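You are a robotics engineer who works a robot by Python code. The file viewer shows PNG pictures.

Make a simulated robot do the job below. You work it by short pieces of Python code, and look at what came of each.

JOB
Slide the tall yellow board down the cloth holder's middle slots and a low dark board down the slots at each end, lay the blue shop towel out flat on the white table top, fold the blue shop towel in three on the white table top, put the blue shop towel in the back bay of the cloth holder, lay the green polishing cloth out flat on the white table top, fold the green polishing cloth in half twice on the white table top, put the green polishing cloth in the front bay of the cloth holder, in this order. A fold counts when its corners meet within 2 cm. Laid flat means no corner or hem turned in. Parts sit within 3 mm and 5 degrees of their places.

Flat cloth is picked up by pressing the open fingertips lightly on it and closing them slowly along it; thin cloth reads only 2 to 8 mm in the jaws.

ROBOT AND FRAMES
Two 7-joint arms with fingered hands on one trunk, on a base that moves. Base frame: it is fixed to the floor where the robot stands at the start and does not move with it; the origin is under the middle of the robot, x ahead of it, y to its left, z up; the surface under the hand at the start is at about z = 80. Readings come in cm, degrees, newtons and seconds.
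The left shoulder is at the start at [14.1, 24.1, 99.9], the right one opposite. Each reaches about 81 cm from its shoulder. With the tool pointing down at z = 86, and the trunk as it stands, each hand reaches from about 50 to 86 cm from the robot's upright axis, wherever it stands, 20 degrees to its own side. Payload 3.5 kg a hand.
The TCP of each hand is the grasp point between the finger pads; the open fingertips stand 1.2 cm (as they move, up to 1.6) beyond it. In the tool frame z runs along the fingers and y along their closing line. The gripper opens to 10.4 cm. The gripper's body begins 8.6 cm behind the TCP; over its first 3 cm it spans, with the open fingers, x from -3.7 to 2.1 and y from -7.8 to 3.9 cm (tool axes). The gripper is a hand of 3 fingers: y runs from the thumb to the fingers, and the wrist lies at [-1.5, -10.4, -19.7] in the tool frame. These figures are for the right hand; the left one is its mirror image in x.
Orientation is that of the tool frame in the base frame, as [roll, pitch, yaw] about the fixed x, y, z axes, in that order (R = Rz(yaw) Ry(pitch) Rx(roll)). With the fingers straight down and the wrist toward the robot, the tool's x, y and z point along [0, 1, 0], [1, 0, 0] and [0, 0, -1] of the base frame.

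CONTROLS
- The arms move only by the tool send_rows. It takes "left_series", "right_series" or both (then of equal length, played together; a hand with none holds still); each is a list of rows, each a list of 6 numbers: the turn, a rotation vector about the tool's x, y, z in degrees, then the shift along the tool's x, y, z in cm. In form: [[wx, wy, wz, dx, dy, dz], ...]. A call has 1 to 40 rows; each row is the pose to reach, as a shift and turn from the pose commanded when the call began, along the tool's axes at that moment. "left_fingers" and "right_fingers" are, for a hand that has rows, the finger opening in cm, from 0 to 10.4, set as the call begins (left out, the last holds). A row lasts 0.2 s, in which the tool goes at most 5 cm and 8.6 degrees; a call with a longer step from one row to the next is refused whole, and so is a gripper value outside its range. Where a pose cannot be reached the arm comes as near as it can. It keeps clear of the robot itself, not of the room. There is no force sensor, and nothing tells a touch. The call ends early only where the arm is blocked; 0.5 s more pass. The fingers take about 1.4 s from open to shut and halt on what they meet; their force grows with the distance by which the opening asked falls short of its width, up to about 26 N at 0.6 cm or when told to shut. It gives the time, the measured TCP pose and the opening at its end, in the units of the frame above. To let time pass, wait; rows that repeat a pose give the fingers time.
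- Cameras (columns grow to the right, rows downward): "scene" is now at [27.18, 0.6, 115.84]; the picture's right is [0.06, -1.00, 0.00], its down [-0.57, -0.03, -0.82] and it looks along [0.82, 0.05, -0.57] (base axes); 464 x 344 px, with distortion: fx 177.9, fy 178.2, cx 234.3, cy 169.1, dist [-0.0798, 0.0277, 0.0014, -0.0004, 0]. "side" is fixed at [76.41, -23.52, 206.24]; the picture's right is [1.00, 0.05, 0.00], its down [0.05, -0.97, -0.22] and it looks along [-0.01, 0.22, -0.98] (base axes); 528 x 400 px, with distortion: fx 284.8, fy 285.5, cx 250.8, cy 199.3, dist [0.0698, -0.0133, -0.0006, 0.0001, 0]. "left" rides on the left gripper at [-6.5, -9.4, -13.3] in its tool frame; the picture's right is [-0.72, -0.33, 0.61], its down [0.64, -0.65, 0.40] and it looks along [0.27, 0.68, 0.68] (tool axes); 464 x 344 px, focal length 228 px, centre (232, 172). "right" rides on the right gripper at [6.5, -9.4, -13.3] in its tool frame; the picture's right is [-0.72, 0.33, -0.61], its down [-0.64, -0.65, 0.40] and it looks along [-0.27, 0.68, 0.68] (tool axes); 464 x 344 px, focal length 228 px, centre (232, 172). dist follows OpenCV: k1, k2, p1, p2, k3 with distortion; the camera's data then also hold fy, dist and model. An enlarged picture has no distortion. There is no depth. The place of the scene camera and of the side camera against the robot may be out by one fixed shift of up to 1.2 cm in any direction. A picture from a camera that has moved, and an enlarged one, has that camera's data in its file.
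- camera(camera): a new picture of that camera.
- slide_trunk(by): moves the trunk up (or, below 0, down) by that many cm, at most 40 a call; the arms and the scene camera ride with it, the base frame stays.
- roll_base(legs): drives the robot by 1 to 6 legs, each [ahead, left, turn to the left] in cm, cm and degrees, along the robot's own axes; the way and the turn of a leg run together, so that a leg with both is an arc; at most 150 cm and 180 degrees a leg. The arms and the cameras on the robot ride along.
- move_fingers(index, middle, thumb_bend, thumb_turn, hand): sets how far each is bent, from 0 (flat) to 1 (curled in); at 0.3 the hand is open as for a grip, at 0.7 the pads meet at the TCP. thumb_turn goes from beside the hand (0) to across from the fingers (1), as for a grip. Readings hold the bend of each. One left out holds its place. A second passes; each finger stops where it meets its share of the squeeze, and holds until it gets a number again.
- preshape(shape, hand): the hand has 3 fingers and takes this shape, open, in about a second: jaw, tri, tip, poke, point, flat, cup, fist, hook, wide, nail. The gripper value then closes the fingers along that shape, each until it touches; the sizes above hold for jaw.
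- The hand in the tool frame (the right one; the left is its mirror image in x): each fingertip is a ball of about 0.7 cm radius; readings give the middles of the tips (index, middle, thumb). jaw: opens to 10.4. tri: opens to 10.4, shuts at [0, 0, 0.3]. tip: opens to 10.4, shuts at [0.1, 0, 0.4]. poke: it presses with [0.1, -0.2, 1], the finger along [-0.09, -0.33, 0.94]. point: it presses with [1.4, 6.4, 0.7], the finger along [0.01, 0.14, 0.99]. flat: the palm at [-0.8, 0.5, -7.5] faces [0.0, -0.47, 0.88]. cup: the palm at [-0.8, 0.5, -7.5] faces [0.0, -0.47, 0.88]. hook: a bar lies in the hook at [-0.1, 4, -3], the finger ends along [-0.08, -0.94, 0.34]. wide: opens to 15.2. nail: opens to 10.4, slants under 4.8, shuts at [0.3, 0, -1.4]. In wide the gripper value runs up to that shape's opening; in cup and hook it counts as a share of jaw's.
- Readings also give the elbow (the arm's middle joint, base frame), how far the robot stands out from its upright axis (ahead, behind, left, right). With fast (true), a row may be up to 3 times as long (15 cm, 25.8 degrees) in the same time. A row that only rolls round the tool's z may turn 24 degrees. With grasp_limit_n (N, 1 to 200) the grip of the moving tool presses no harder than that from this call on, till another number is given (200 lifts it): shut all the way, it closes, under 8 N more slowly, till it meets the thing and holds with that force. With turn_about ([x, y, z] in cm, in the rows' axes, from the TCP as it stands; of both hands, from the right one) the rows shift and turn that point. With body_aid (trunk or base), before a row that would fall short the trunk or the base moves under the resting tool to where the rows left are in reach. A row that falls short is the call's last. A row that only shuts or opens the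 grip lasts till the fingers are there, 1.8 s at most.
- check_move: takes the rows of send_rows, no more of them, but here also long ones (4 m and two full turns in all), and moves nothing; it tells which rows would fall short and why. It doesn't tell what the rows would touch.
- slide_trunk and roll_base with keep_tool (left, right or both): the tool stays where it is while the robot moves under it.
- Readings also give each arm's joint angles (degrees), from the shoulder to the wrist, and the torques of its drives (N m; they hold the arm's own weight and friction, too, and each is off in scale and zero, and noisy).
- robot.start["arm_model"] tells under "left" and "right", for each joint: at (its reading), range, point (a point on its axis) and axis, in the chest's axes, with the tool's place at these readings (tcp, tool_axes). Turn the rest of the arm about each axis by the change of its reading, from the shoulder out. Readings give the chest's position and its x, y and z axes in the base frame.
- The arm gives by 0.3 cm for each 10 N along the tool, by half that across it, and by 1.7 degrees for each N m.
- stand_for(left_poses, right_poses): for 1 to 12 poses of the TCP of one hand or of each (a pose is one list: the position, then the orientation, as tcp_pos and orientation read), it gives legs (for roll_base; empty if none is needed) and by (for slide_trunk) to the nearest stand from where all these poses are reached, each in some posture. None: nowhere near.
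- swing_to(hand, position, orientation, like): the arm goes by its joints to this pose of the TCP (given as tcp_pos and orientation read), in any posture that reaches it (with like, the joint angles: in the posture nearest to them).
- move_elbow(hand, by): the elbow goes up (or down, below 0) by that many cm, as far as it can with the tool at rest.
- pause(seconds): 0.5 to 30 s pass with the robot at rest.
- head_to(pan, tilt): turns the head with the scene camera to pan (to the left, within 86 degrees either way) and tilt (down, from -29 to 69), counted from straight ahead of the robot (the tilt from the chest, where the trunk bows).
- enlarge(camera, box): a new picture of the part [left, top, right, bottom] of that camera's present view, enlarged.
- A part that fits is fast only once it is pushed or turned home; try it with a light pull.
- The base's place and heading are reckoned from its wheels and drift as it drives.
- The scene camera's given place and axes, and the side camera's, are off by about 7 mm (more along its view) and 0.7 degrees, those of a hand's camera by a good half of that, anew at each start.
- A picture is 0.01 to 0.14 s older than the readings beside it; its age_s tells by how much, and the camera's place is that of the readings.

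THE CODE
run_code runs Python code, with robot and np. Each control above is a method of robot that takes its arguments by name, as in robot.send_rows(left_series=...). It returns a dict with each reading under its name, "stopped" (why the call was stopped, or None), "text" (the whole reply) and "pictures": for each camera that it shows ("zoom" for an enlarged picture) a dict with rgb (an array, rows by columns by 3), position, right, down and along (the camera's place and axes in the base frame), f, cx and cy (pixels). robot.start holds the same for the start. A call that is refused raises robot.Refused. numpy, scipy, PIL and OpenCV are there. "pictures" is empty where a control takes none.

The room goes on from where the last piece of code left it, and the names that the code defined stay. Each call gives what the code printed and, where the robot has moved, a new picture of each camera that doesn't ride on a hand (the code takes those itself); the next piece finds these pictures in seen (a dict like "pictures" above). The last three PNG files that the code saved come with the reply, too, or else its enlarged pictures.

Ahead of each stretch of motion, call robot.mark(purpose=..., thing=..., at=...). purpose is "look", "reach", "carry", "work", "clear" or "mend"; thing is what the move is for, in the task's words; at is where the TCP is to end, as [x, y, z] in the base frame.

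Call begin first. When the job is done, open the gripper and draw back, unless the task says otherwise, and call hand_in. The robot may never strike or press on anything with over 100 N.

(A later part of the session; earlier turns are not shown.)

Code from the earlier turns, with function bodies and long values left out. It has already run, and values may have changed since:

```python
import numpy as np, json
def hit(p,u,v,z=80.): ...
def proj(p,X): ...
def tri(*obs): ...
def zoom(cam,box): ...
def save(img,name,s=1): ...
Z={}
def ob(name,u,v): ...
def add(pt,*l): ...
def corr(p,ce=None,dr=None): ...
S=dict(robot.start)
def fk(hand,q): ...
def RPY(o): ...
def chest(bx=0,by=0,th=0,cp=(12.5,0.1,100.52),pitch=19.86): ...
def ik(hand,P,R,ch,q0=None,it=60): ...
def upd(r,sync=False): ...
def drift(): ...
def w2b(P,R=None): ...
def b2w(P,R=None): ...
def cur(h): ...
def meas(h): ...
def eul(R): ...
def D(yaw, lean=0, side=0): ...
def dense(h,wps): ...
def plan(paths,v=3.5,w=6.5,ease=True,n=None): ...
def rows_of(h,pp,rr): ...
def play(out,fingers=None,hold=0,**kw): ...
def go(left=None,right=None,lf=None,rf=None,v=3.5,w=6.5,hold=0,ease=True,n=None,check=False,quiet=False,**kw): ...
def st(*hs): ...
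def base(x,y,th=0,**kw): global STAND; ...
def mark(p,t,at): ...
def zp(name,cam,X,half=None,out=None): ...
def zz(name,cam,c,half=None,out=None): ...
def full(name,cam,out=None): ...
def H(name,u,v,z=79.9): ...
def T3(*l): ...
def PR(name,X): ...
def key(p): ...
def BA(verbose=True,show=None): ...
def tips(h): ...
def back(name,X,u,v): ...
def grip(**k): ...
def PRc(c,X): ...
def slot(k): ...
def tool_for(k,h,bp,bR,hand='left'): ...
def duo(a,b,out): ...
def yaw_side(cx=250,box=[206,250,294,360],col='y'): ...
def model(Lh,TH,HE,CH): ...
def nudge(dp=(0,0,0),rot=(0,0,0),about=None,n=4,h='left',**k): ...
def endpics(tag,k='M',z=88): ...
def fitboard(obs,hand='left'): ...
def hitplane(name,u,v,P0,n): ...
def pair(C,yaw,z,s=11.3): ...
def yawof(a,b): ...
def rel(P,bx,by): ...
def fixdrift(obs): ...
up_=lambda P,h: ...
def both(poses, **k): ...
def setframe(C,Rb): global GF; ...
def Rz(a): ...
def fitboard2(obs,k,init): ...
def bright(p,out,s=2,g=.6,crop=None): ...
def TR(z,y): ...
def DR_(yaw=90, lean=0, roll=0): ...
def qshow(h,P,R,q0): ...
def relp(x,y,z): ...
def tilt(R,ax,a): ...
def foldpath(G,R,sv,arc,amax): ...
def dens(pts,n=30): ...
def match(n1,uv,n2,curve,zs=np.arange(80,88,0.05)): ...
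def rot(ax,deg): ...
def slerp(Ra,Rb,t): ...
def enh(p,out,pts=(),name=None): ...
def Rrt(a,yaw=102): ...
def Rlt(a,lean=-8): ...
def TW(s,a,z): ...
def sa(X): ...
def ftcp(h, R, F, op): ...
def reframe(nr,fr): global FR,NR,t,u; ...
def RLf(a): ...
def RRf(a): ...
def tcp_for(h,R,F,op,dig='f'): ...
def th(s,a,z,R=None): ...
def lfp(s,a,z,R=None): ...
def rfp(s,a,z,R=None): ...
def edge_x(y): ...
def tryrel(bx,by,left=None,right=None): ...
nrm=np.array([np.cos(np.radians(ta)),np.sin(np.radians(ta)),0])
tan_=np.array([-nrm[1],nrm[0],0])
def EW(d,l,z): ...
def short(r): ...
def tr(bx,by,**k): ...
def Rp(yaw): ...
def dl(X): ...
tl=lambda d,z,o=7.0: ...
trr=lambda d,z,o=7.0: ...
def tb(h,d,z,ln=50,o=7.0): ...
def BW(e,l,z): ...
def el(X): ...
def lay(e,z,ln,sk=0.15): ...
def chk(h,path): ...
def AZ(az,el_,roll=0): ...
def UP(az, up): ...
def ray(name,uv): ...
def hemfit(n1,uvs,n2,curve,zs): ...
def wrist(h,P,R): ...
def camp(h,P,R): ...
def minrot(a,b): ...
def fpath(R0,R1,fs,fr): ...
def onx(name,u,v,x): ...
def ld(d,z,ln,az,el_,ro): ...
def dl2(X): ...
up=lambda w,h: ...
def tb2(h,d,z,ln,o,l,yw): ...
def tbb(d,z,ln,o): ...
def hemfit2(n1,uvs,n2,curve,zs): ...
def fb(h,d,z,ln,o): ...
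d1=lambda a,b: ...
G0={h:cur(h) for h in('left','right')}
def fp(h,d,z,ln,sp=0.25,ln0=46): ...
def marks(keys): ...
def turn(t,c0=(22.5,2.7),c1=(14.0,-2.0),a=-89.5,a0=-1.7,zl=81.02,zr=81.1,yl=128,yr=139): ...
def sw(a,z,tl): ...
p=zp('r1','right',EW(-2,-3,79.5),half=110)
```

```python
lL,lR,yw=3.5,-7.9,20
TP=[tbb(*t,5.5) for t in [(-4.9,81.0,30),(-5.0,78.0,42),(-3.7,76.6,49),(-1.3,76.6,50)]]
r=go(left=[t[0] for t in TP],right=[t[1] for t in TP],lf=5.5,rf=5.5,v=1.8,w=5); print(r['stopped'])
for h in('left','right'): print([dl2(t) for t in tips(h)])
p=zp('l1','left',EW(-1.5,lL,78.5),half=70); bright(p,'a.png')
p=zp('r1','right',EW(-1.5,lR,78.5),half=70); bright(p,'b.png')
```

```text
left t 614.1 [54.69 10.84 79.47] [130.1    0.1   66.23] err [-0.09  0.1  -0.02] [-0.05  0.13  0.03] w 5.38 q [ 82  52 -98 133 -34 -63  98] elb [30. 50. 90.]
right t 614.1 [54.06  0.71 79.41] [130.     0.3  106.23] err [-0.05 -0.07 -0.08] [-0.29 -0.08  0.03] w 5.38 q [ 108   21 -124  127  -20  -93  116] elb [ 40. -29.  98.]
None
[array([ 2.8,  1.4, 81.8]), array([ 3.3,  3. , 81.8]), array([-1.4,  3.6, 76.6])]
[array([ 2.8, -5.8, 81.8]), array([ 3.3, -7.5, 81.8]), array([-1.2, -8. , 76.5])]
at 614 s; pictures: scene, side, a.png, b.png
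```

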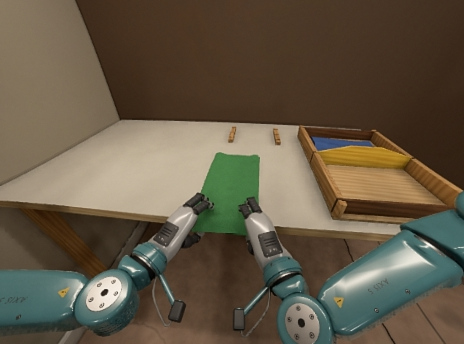

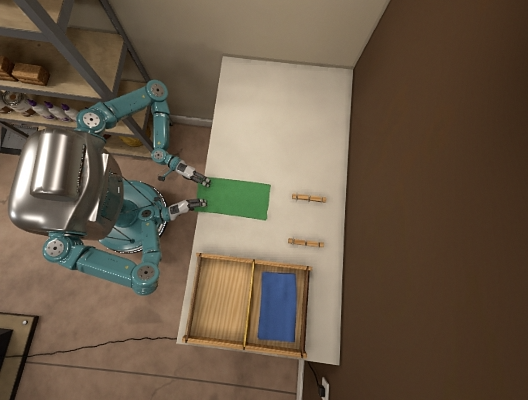

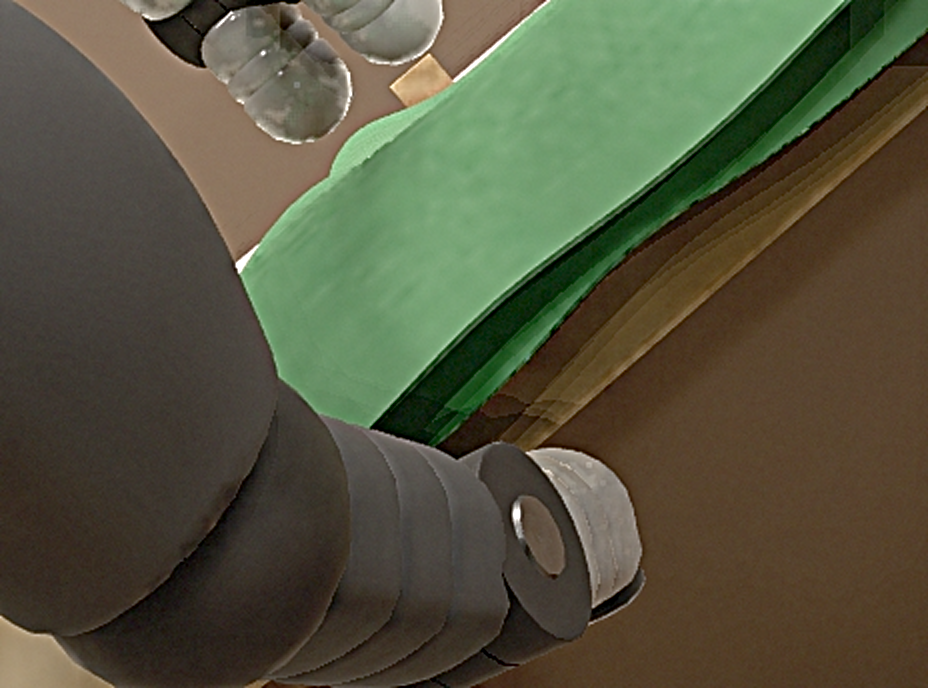

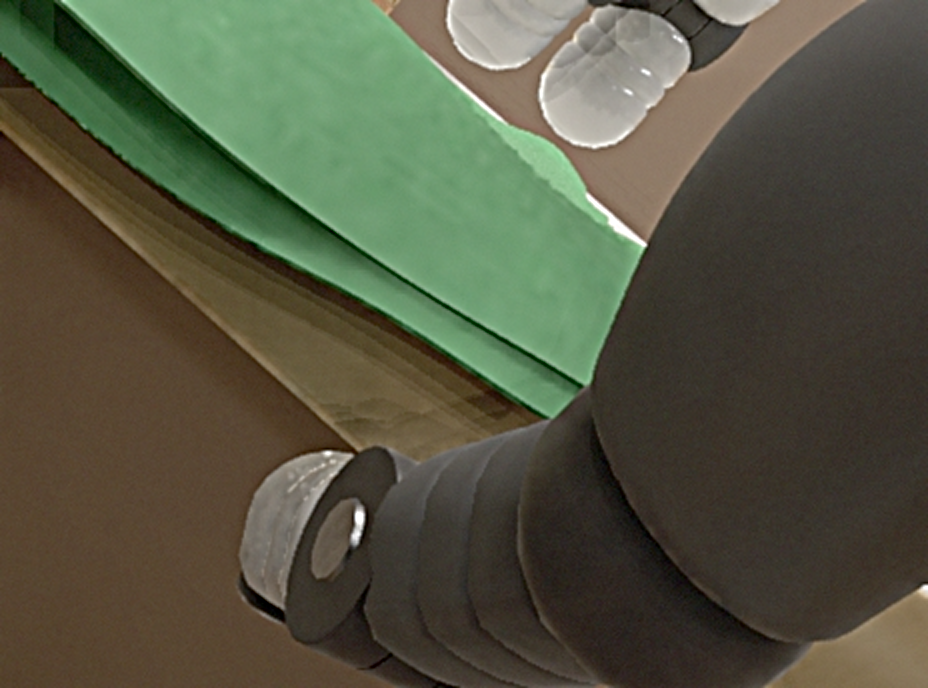

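```python
for n,uvs in (('l1',[(432,445),(510,380),(600,285),(700,200)]),('r1',[(550,418),(460,360),(350,292),(230,235)])):
    for uv in uvs:
        o,d=ray(corr(Z[n]),(uv[0]+.5)/2-.5,(uv[1]+.5)/2-.5)
        out=[]
        for dd in (-1.2,-1.8,-2.4):
            t=(dd-dl(o)[0])/(d@nrm); X=dl(o+d*t); out.append((X.round(1).tolist(),round(float(np.hypot(dd+.1,X[2]-80.15)),1)))
        print(n,out)
hemfit2('l1',[(700,200),(800,132),(900,58)],'r1',[(350,292),(230,235),(130,165),(60,110),(0,55)],np.arange(76,81,.03))
```

```text
l1 [([-1.2, 4.4, 77.9], 2.5), ([-1.8, 4.3, 78.0], 2.7), ([-2.4, 4.2, 78.1], 3.1)]
l1 [([-1.2, 3.4, 77.9], 2.5), ([-1.8, 3.3, 78.0], 2.8), ([-2.4, 3.3, 78.1], 3.1)]
l1 [([-1.2, 2.0, 78.0], 2.4), ([-1.8, 2.1, 78.1], 2.7), ([-2.4, 2.1, 78.2], 3.0)]
l1 [([-1.2, 0.7, 78.0], 2.4), ([-1.8, 0.8, 78.1], 2.7), ([-2.4, 0.8, 78.2], 3.0)]
r1 [([-1.2, -9.1, 78.4], 2.0), ([-1.8, -9.0, 78.5], 2.4), ([-2.4, -8.9, 78.6], 2.8)]
r1 [([-1.2, -8.0, 78.3], 2.2), ([-1.8, -8.0, 78.4], 2.5), ([-2.4, -7.9, 78.5], 2.9)]
r1 [([-1.2, -6.7, 78.1], 2.4), ([-1.8, -6.7, 78.2], 2.6), ([-2.4, -6.7, 78.3], 3.0)]
r1 [([-1.2, -5.4, 77.7], 2.7), ([-1.8, -5.4, 77.8], 2.9), ([-2.4, -5.5, 77.9], 3.2)]
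(700, 200) 44.3 [ 6.8 -0.1 76.6]
(800, 132) 26.3 [ 8.9 -2.4 76. ]
(900, 58) 4.6 [ 8.  -4.3 76. ]
at 614 s; pictures: none, as the robot has not moved
```

```python
TL=[tb('left',*t,5.5) for t in [(-0.95,76.8,50),(-1.0,77.6,50),(-1.35,78.7,50),(-1.4,79.9,50)]]
TRr=[tb('right',*t,5.5) for t in [(-1.1,76.9,50),(-1.12,77.8,50),(-1.3,78.8,50),(-1.3,79.9,50)]]
r=go(left=TL,right=TRr,n=7); print(r['stopped'])
for h in('left','right'): print([dl2(t) for t in tips(h)])
p=zp('l1','left',EW(-1.5,lL,80.5),half=70); bright(p,'a.png')
p=zp('r1','right',EW(-1.5,lR,80.5),half=70); bright(p,'b.png')
p=zp('c0','scene',EW(-2,-2,80.5),half=42); bright(p,'c.png')
```

```text
left t 616.5 [54.65 10.74 82.56] [130.1    0.1   66.23] err [-0.02 -0.01 -0.23] [-0.05  0.13  0.03] w 5.38 q [ 85  53 -95 137 -28 -64  94] elb [30. 49. 91.]
right t 616.5 [54.07  0.92 82.71] [130.     0.3  106.23] err [-0.04  0.13 -0.08] [-0.29 -0.08  0.03] w 5.38 q [ 111   22 -121  130  -15  -93  113] elb [ 40. -30.  99.]
None
[array([ 2.7,  1.3, 84.9]), array([ 3.3,  3. , 84.9]), array([-1.4,  3.5, 79.7])]
[array([ 2.8, -5.6, 85.1]), array([ 3.3, -7.3, 85.1]), array([-1.2, -7.8, 79.8])]
at 617 s; pictures: scene, side, a.png, b.png, c.png
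```

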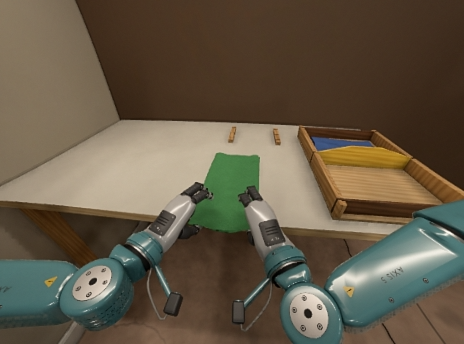

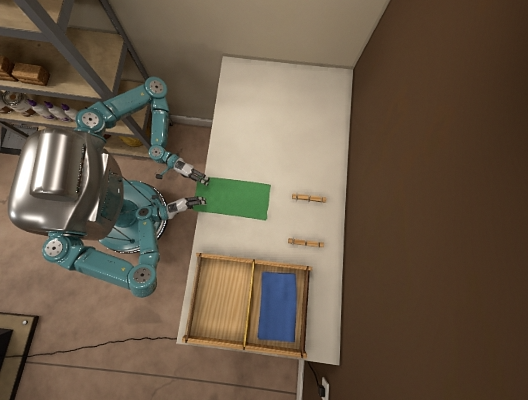

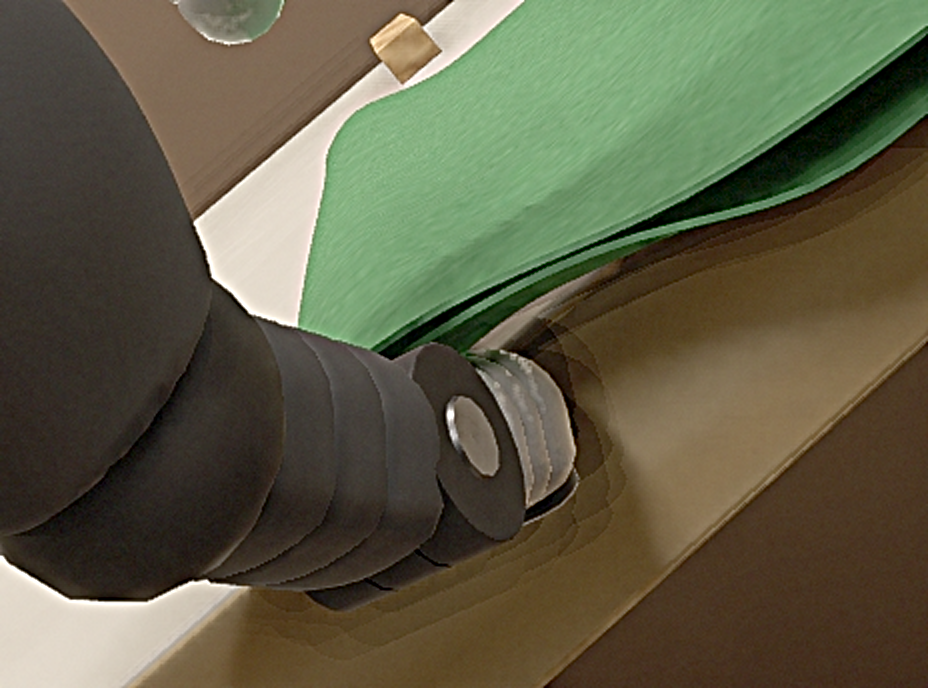

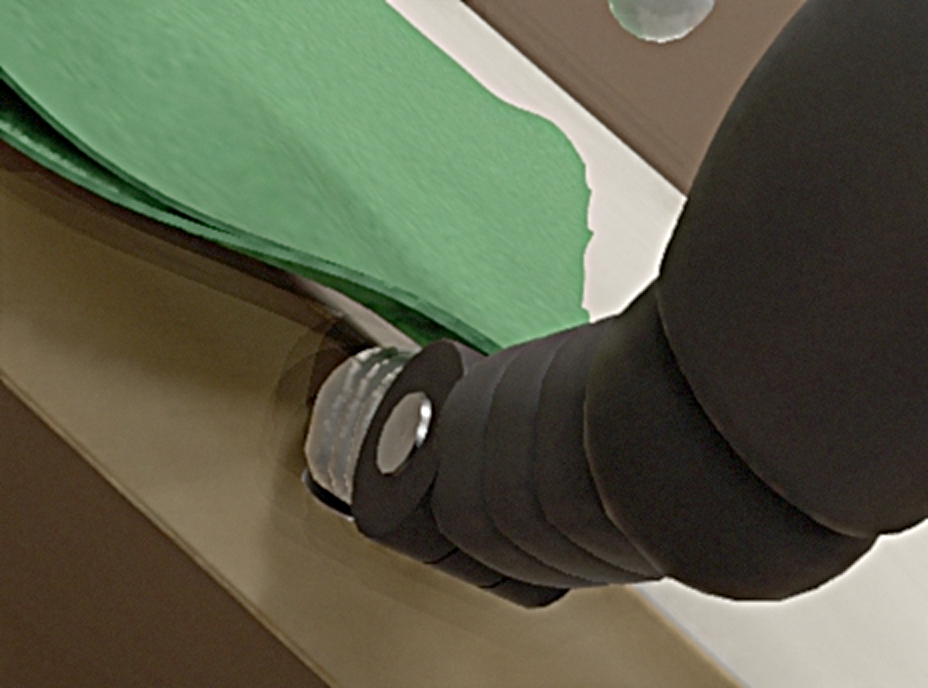

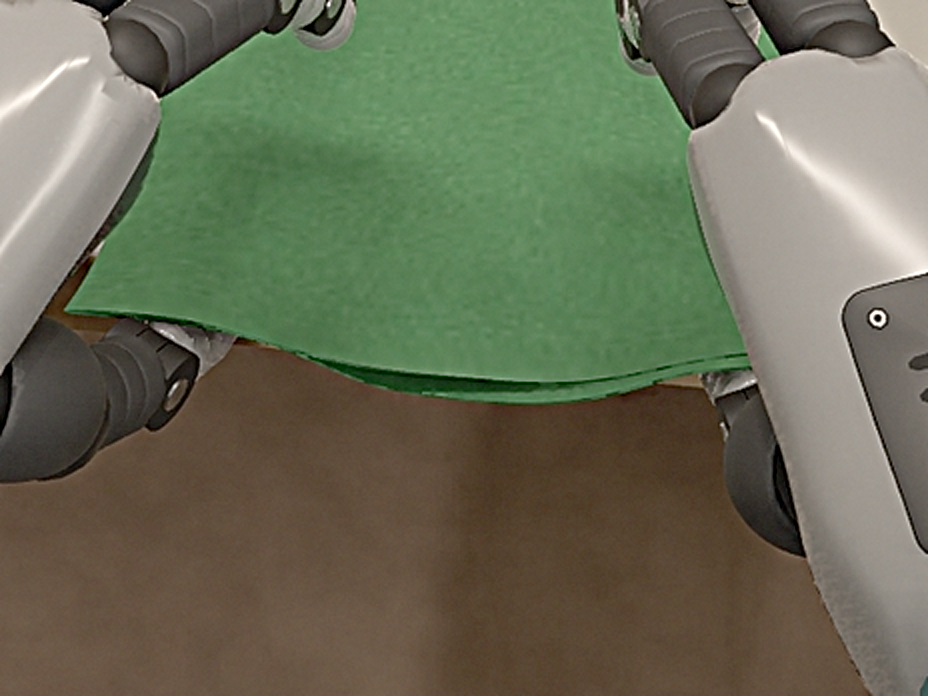

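```python
r=go(left=[tb('left',-1.45,80.1,50,2.7)],right=[tb('right',-1.35,80.0,50,2.7)],lf=2.7,rf=2.7,n=2,ease=False,quiet=True); print(r['stopped'])
r=go(left=[tb('left',-1.35,80.45,50,0)],right=[tb('right',-1.3,80.35,50,0)],lf=0,rf=0,n=2,hold=2,ease=False); print(r['stopped'])
for h in('left','right'): print([dl2(t) for t in tips(h)],S[h+'_bend'])
p=zp('l1','left',EW(-1.5,lL,80.5),half=70); bright(p,'a.png')
p=zp('r1','right',EW(-1.5,lR,80.5),half=70); bright(p,'b.png')
p=zp('s0','side',np.array([67,6,81]),half=50); bright(p,'c.png')
```

```text
None
left t 619.2 [53.17 11.51 81.08] [130.1    0.1   66.23] err [ 0.07  0.05 -0.15] [-0.05  0.13  0.03] w 0.01 q [ 83  54 -98 139 -33 -65  96] elb [29. 50. 91.]
right t 619.2 [52.41  0.38 81.24] [130.     0.3  106.23] err [-0.01  0.09  0.11] [-0.29 -0.08  0.03] w 0.01 q [ 109   21 -124  132  -18  -97  114] elb [ 40. -30.  98.]
None
[array([-0.7,  2.7, 81. ]), array([ 0. ,  4.2, 80.9]), array([-1.3,  3.5, 79.8])] [0.69, 0.7, 0.7, 1.0]
[array([-0.6, -6.9, 81.3]), array([-0.1, -8.5, 81.3]), array([-1.5, -8. , 80.2])] [0.69, 0.71, 0.68, 1.0]
at 620 s; pictures: scene, side, a.png, b.png, c.png
```

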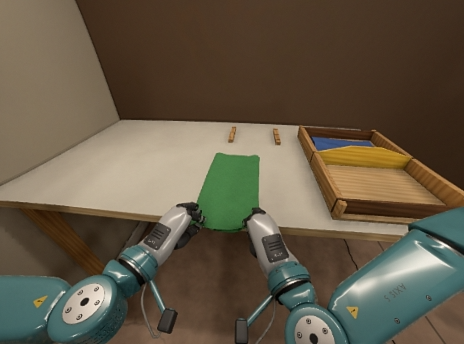

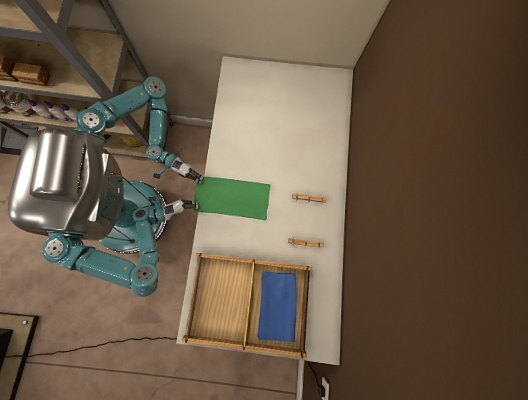

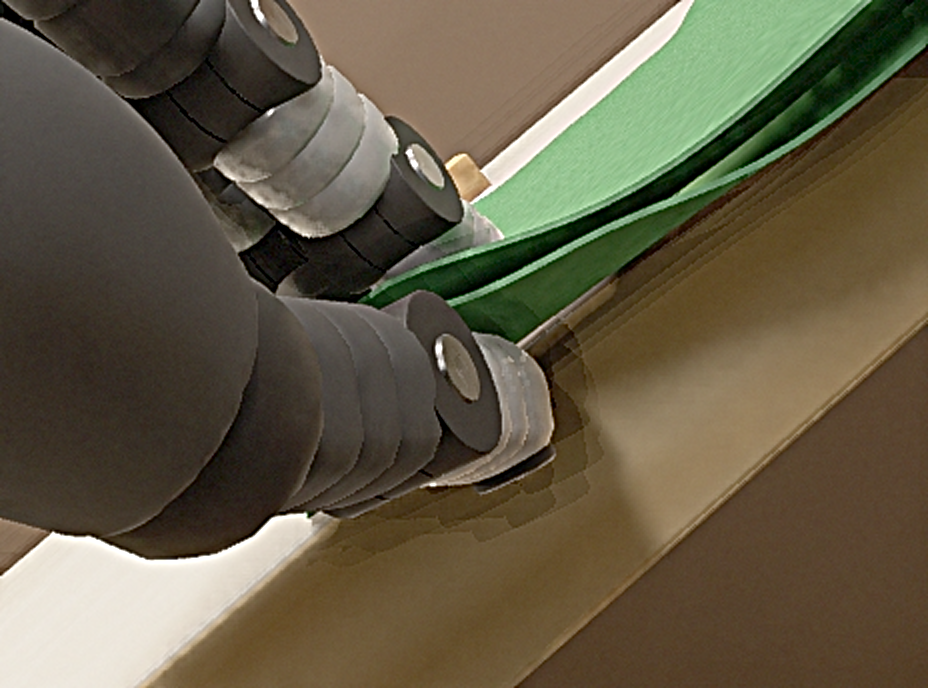

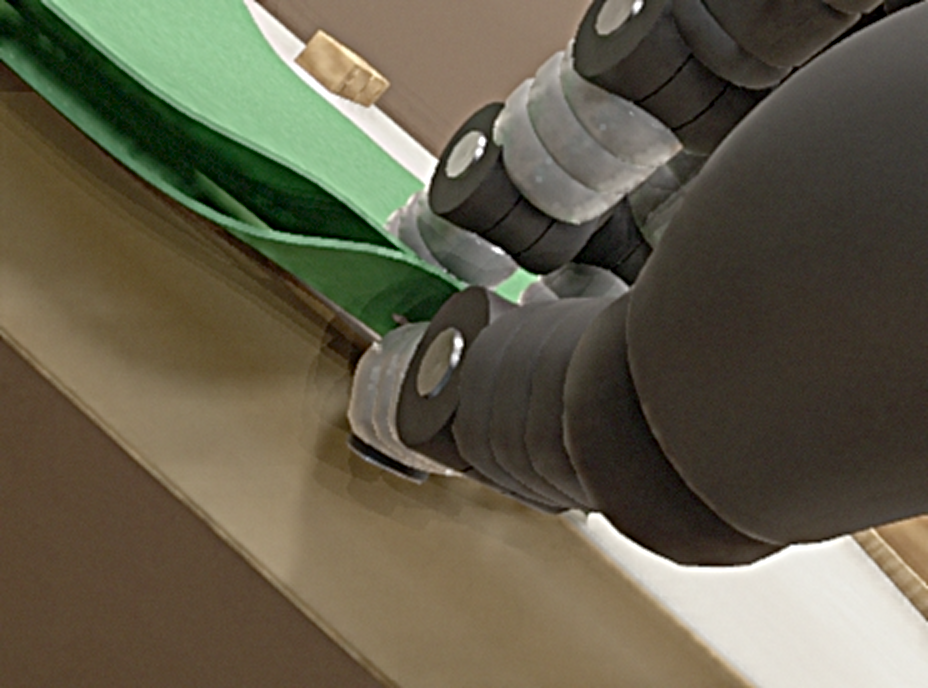

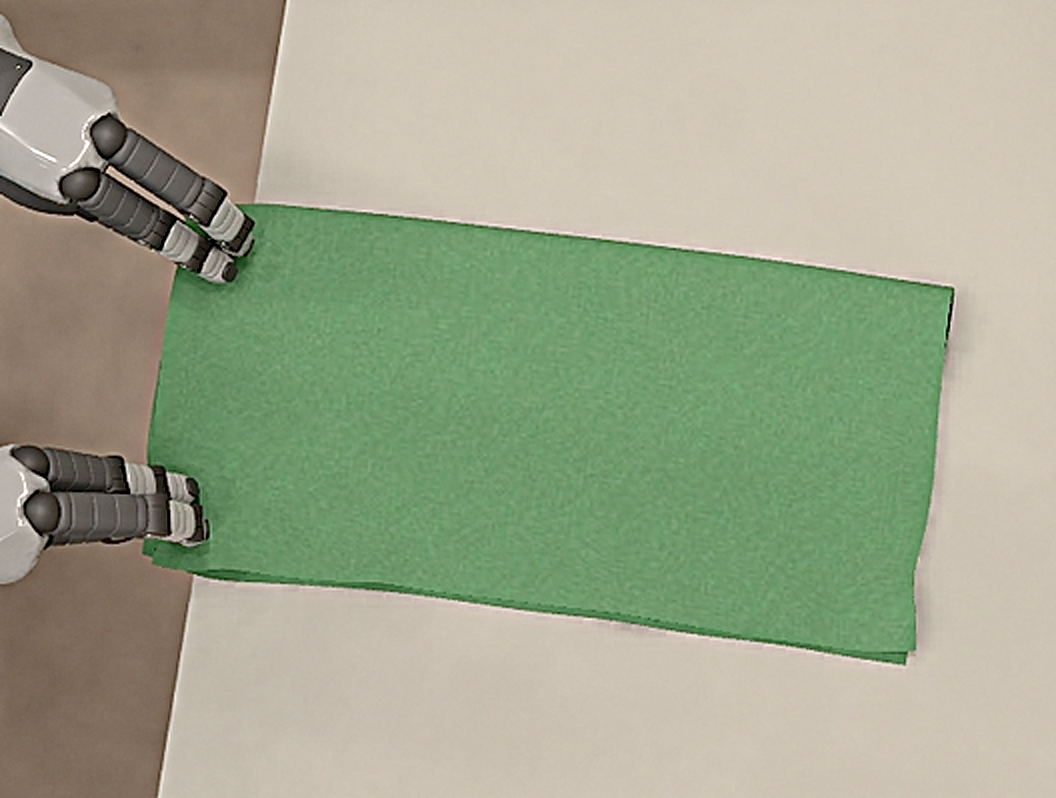

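```python
G0={h:cur(h) for h in('left','right')}; l0={h:dl(G0[h][0])[1] for h in G0}; print({h:dl2(G0[h][0]) for h in G0})
fq=lambda h,d,z,ln,sp=0.2: fp(h,d,z,ln,sp,50)
F1=[(0.7,85.2,42),(4.0,89.8,29),(7.2,92.4,17)]
pl=[fq('left',*f) for f in F1]; pr=[fq('right',*f) for f in F1]
F2=[(23,89.3,0),(26.5,85,-14),(29.5,82.2,-18)]
print(tr(9,2.2,left=[fq('left',*f) for f in F2],right=[fq('right',*f) for f in F2]))
r=go(left=pl,right=pr,check=True)
if r['text'].startswith('every row'):
    mark('work','green polishing cloth',EW(28.6,l0['right'],82.3))
    r=go(left=pl,right=pr,v=2.0); print(r['stopped'])
    p=zp('s0','side',np.array([67,6,83]),half=50); bright(p,'a.png')
    p=full('l0','left'); bright(p,'b.png')
    p=full('r0','right'); bright(p,'c.png')
```

```text
{'left': array([-1. ,  3.4, 81.2]), 'right': array([-1. , -7.8, 81.1])}
every row is in reach
check 7 every row is in reach
left fingertips at the last pose, as now bent (base frame): [[60.5, 12.5, 92.1], [61.0, 13.7, 91.8], [59.4, 13.2, 91.5]]
right fingertips at the last pose, as now bent (base frame): [[59.8, 2.3, 92.2], [60.4, 0.4, 91.8], [58.9, 1.4, 91.7]]
left t 622.6 [61.34 10.99 92.28] [161.5   10.7   69.43] err [-0.01 -0.12 -0.12] [0.07 0.09 0.19] w 0.01 q [119  46 -88 114  57 -56  67] elb [ 34.  47. 104.]
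right t 622.6 [60.41 -0.39 92.49] [161.4  -10.6  103.33] err [-0.18  0.06  0.09] [-0.13 -0.02  0.16] w 0.01 q [ 132   30 -102  111   53  -58   89] elb [ 36. -33. 110.]
None
at 623 s; pictures: scene, side, a.png, b.png, c.png
```

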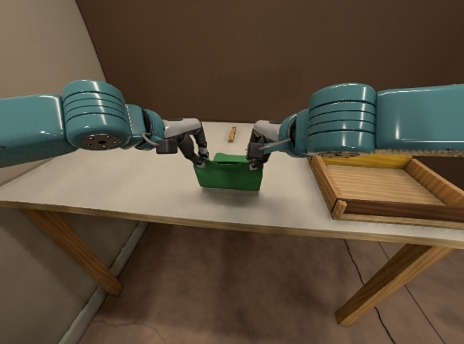

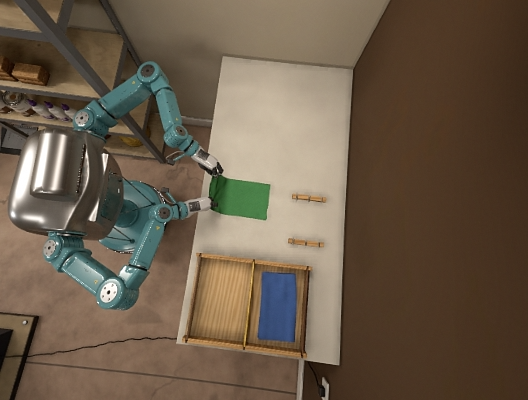

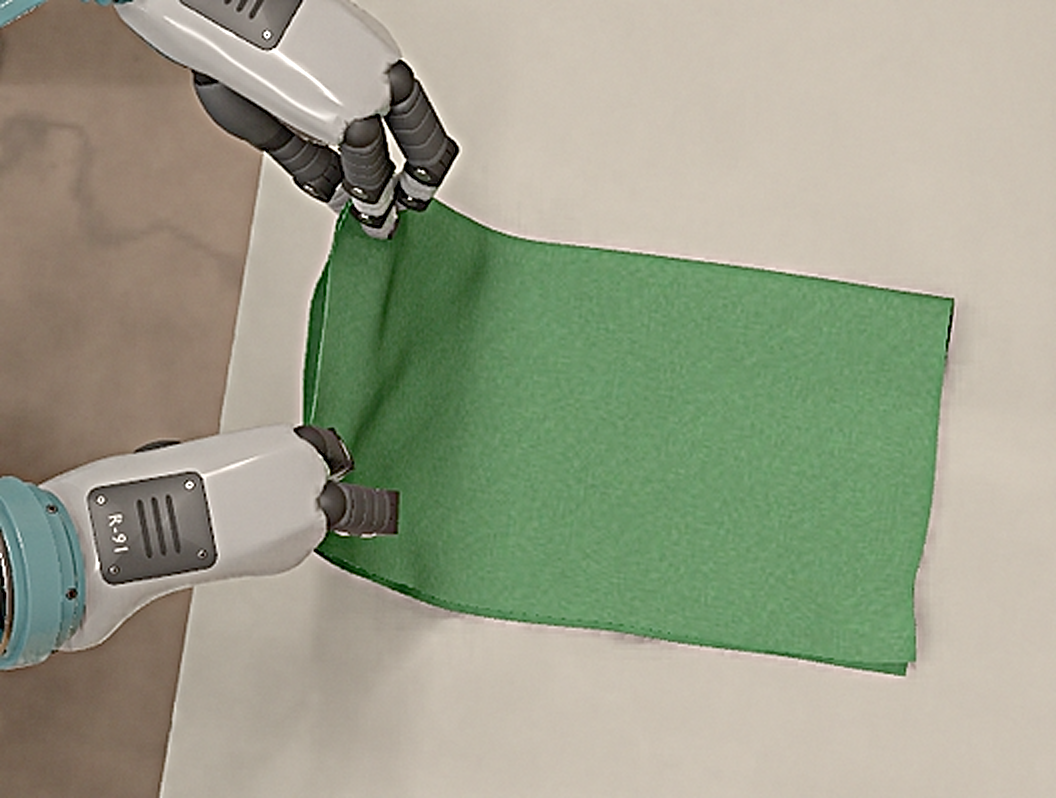

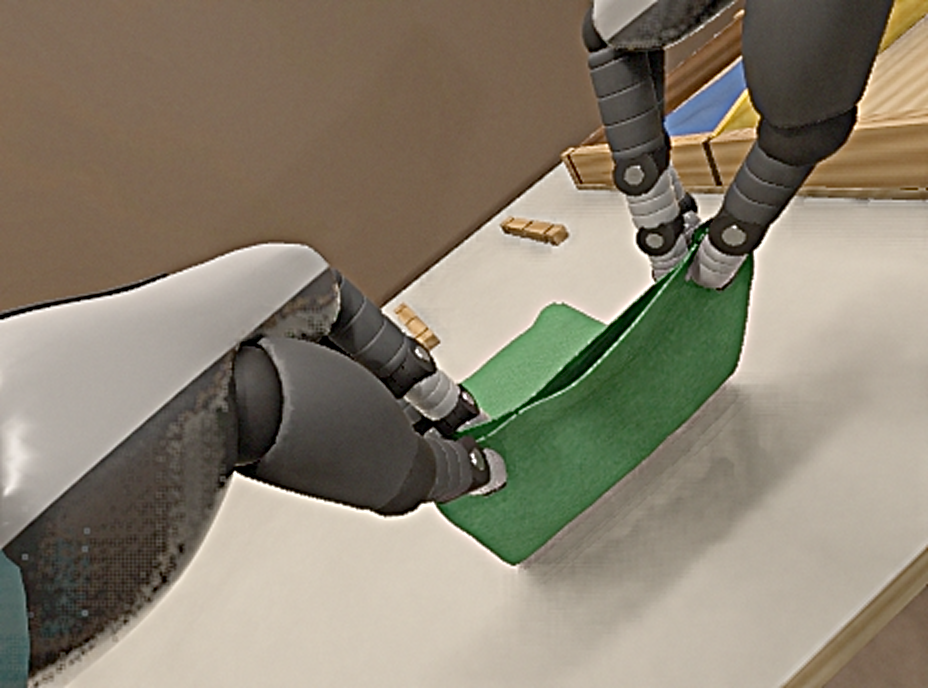

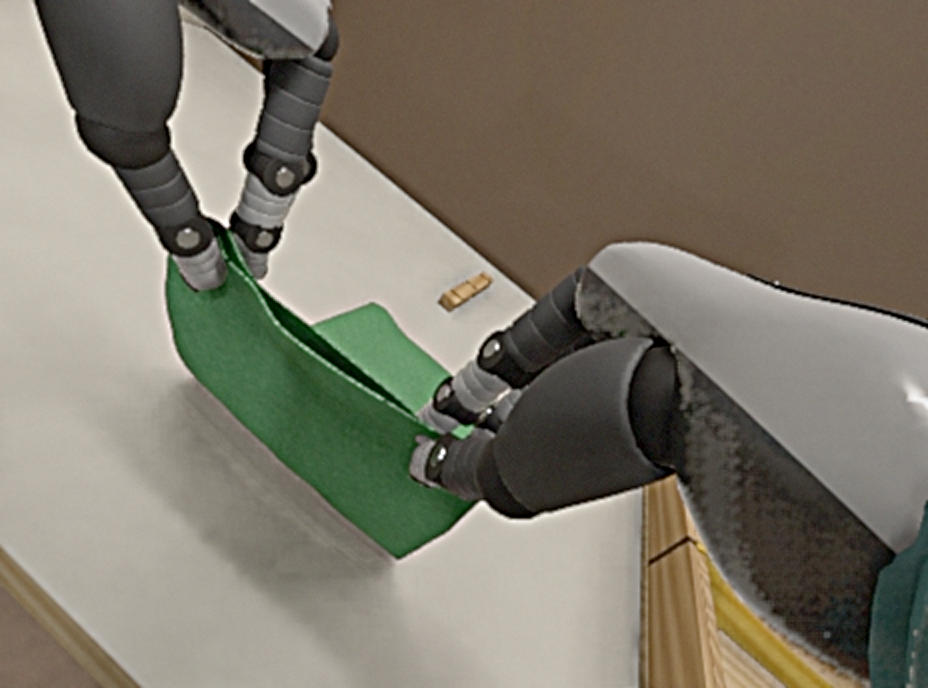

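```python
b0=b2w(np.array([*S['robot x, y, heading'][:2],0])); tgt=b0+nrm*11.2
r=base(tgt[0],tgt[1],S['robot x, y, heading'][2]); print(r['stopped'])
print({h:dl2(meas(h)[0]) for h in G0})
p=zp('s0','side',np.array([72,6,83]),half=50); bright(p,'a.png')
p=zp('c0','scene',np.array([72,6,86]),half=60); bright(p,'b.png')
p=full('r0','right'); bright(p,'c.png')
```

```text
base [7.7, 3.26, 0.1] chest [20.1, 2.87, 100.8]
None
{'left': array([18.3,  3.6, 92.3]), 'right': array([18.3, -7.7, 92.4])}
at 625 s; pictures: scene, side, a.png, b.png, c.png
```

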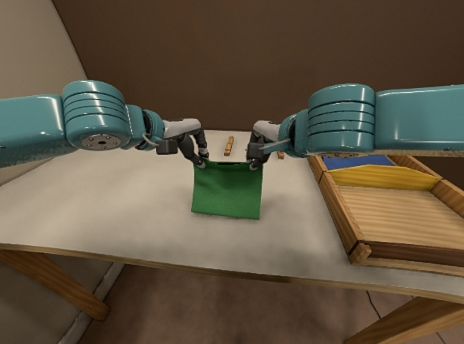

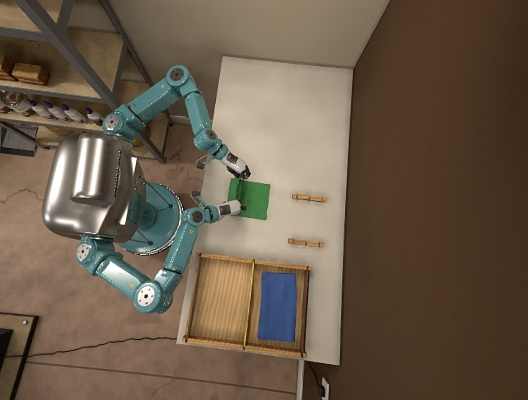

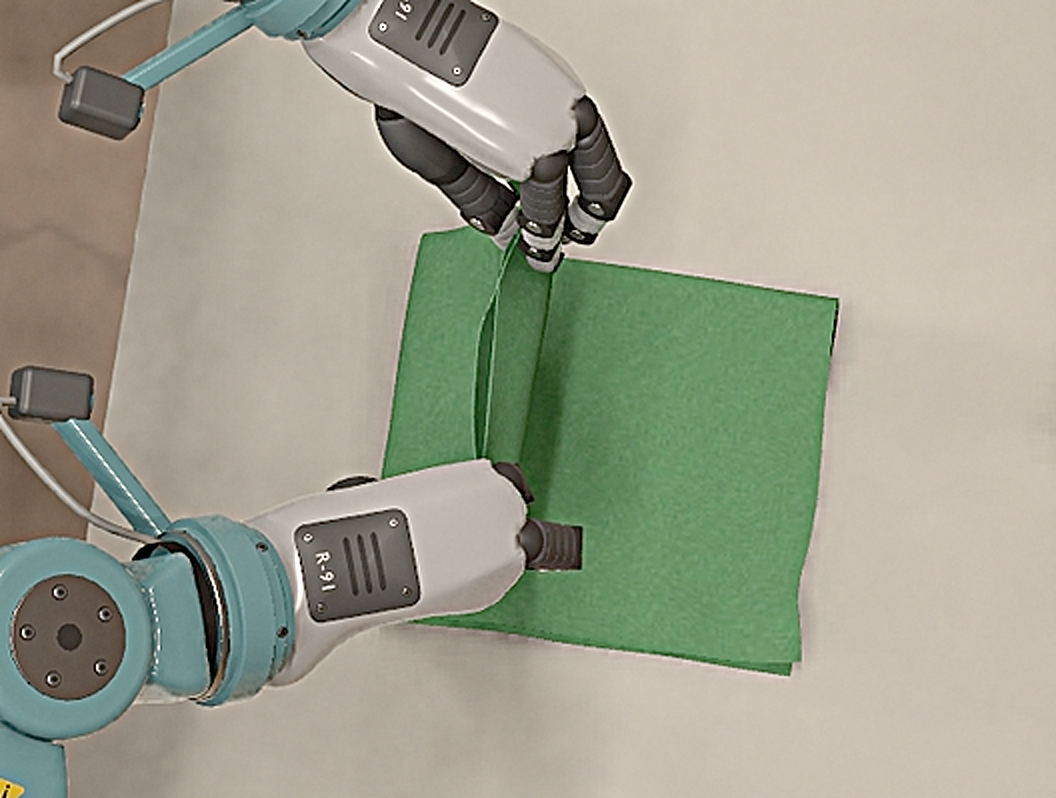

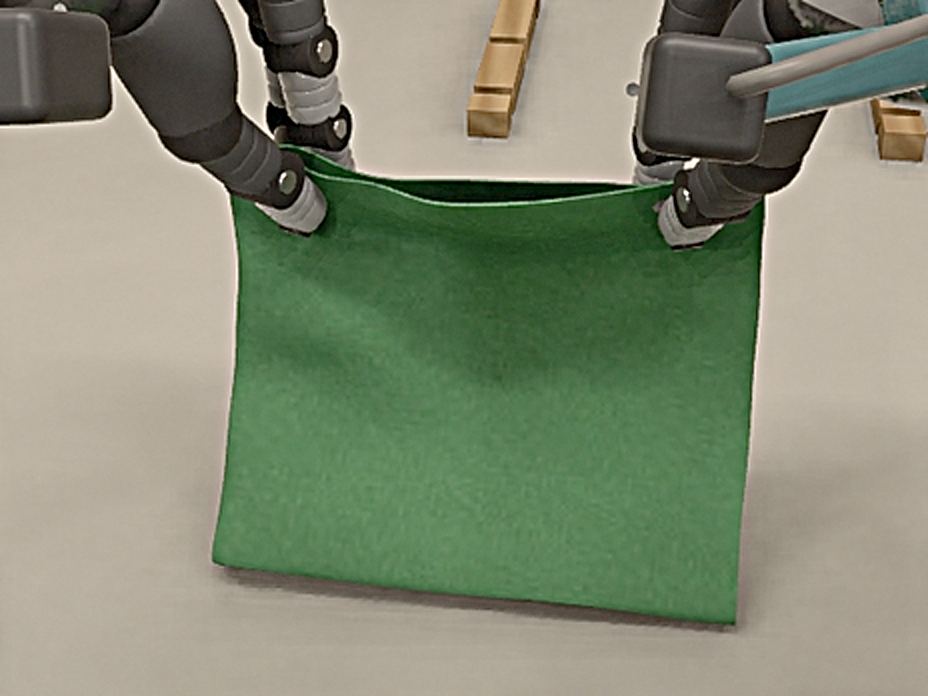

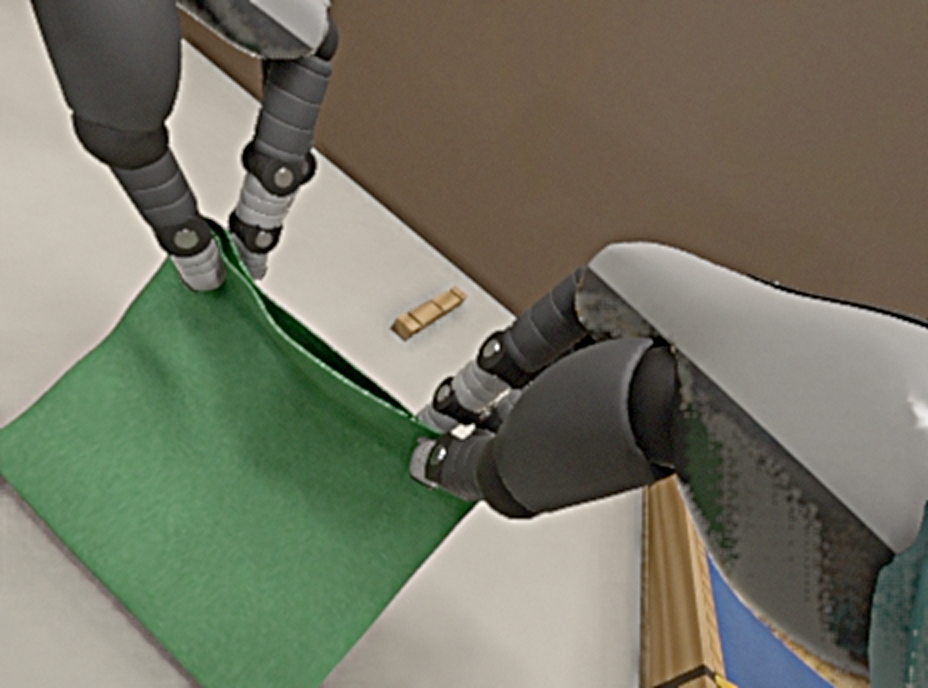

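```python
fixdrift([('K1','c0',468.5,135),('K2','c0',508.5,137)])
cF=dl(H('s0',839,298,80.8)); cA=dl(H('s0',801,661,80.4)); cD=dl(H('s0',791,675,80.2)); print(cF,cA,cD)
F2=[(23,89.2,0),(26.2,85.2,-14)]
r=go(left=[fq('left',*f) for f in F2],right=[fq('right',*f,0.35) for f in F2],v=1.6); print(r['stopped'])
p=zp('s0','side',np.array([77,5,82]),half=32); bright(p,'a.png')
p=zp('c0','scene',np.array([75,5,83]),half=50); bright(p,'b.png')
p=full('l0','left'); bright(p,'c.png'); p=full('r0','right')
```

```text
drift [ 0.68 -2.05 -1.53] [ 0.3  0.1 -0.3 -0.  -0.1 -0.1 -0.1]
[30.63  5.72 80.8 ] [ 30.62 -10.13  80.4 ] [ 30.28 -10.73  80.2 ]
left t 627.2 [80.38  9.72 85.13] [-167.6    18.1    77.07] err [ 0.07 -0.12 -0.07] [-0.23 -0.11 -0.01] w 0.01 q [113  22 -85  58  94 -67  28] elb [ 51.  36. 102.]
right t 627.2 [79.44 -1.83 85.21] [-167.3   -17.9    95.37] err [-0.1   0.03  0.01] [-0.01  0.12  0.14] w 0.01 q [118  13 -95  57  97 -62  41] elb [ 52. -25. 104.]
None
at 627 s; pictures: scene, side, a.png, b.png, c.png
```

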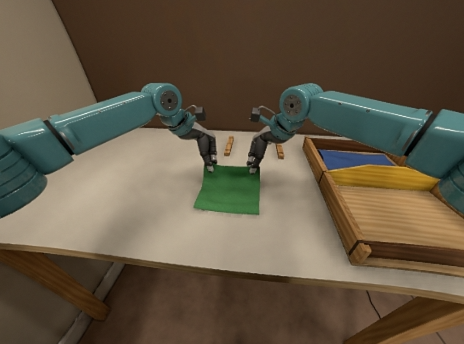

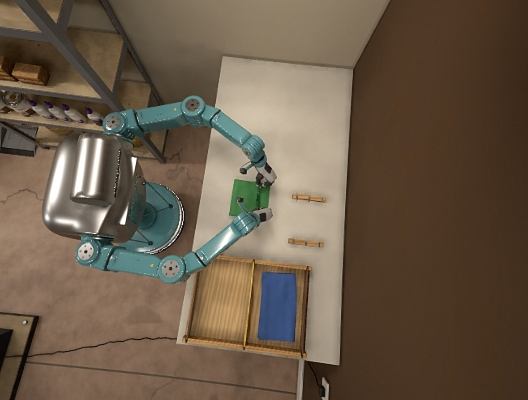

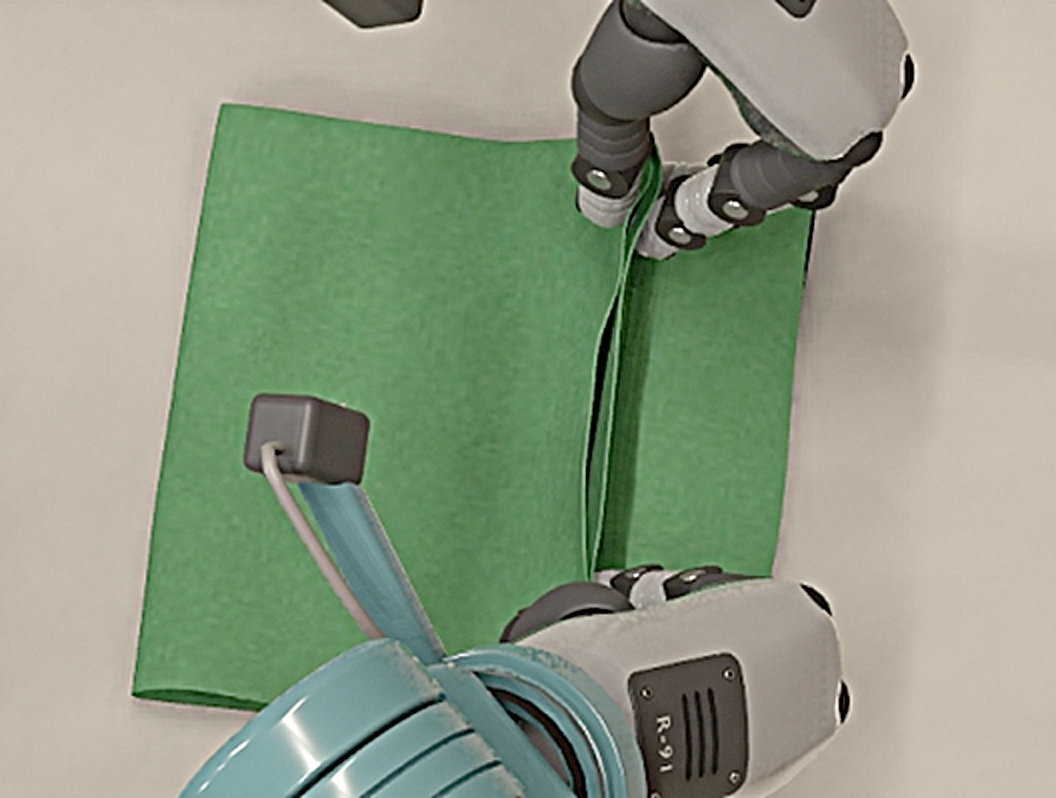

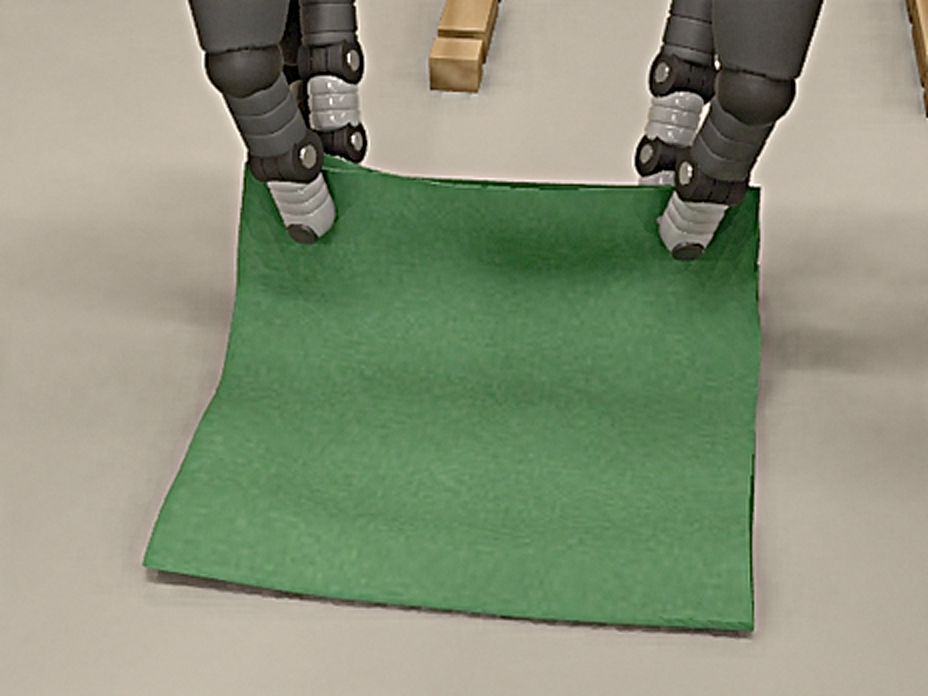

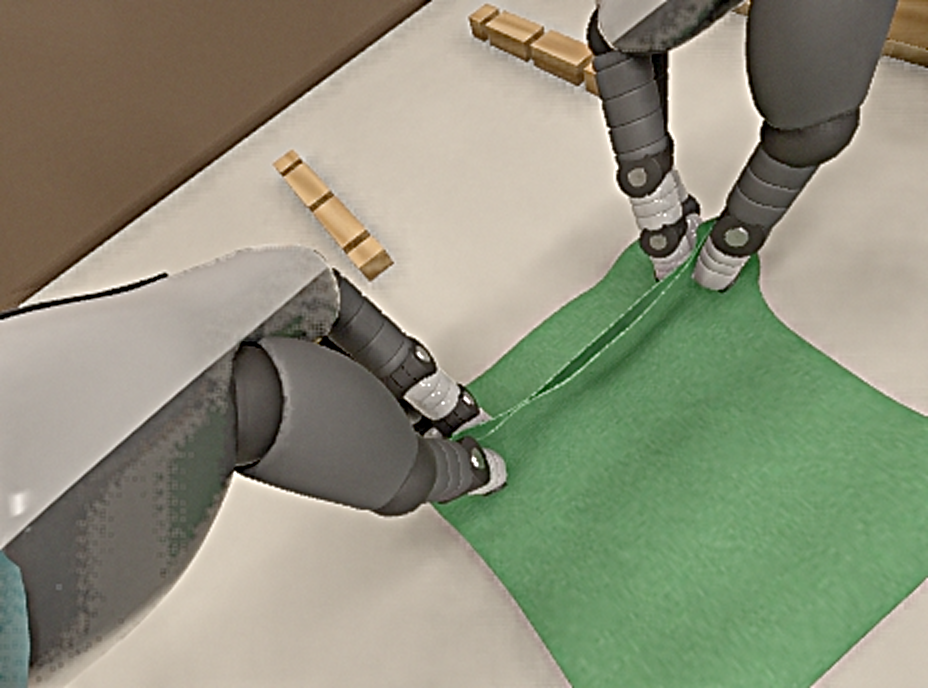

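```python
def ond(n,uv,dd):
    o,d=ray(corr(Z[n]),(uv[0]+.5)/2-.5,(uv[1]+.5)/2-.5); t=(dd-dl(o)[0])/(d@nrm); return dl(o+d*t).round(2)
print('crease',dl2(T3(('s0',222,104),('c0',145,566))[0]),dl2(T3(('s0',134,694),('c0',753,627))[0]))
print('far',[dl2(H('s0',*uv,z=z)) for uv,z in (((816,212),80.6),((795,400),80.4),((776,570),80.4))])
print('held corner R',ond('c0',(760,187),26.3),'L',ond('c0',(245,163),26.5))
for h in G0: print(h,dl2(meas(h)[0]),[dl2(t) for t in tips(h)])
print('thumb seen',ond('c0',(690,235),25.4),ond('c0',(308,215),25.4))
print('hem',[dl2(H('s0',*uv,z=86.3)) for uv in ((650,170),(625,260),(590,450),(590,560))])
print('side R',[dl2(H('c0',*uv,z=z)) for uv,z in (((753,520),81),((755,420),81),((761,350),82))],'side L',[dl2(H('s0',*uv,z=z)) for uv,z in (((350,120),81.3),((500,140),81.8))])
```

```text
crease [14.   6.4 80.5] [ 13.7 -10.2  80.3]
far [array([30.7,  5.2, 80.6]), array([30.6, -0.1, 80.4]), array([30.6, -4.9, 80.4])]
held corner R [ 26.3  -10.16  85.98] L [26.5   6.16 85.66]
left [26.3  3.5 85.1] [array([26.4,  2.8, 84.9]), array([26.6,  4.2, 84.3]), array([25.2,  3.6, 85. ])]
right [26.1 -8.1 85.2] [array([26.1, -7.2, 85. ]), array([26.5, -9.1, 84.4]), array([25.1, -8.1, 85. ])]
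thumb seen [25.4  -8.1  84.65] [25.4   3.97 84.55]
hem [array([26. ,  4.2, 86.3]), array([25.6,  1.7, 86.3]), array([25.2, -3.5, 86.3]), array([25.5, -6.4, 86.3])]
side R [array([ 17. , -10.2,  81. ]), array([ 21.1, -10.3,  81. ]), array([ 23.2, -10.5,  82. ])] side L [array([17.6,  6.1, 81.3]), array([21.8,  5.9, 81.8])]
at 627 s; pictures: none, as the robot has not moved
```

```python
def fr(h,d,z,ln,dl_): return (EW(d,l0[h]+dl_,z),rot(tan_,50-ln)@G0[h][1])
EL,ER=fr('left',28.6,83.1,-20,0.0),fr('right',28.45,82.7,-20,-0.6)
r=go(left=[fr('left',27.7,84.8,-18,0.05),EL],right=[fr('right',27.6,84.7,-18,-.55),ER],v=.9); print(r['stopped'])
p=zp('s0','side',np.array([77,5,82]),half=32); bright(p,'a.png')
p=zp('c0','scene',np.array([75,5,83]),half=50); bright(p,'b.png')
p=full('l0','left'); bright(p,'c.png'); p=full('r0','right')
```

```text
left t 628.7 [82.69  9.24 83.15] [-161.2    18.9    78.87] err [-0.01 -0.25  0.05] [-0.15  0.   -0.23] w 0.01 q [111   6 -82  25  99 -74  11] elb [ 53.  27. 102.]
right t 628.7 [81.81 -2.21 82.75] [-161.1   -18.8    93.47] err [0.05 0.05 0.05] [0.05 0.07 0.19] w 0.01 q [113   0 -91  27 103 -69  23] elb [ 52. -19. 102.]
None
at 629 s; pictures: scene, side, a.png, b.png, c.png
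```

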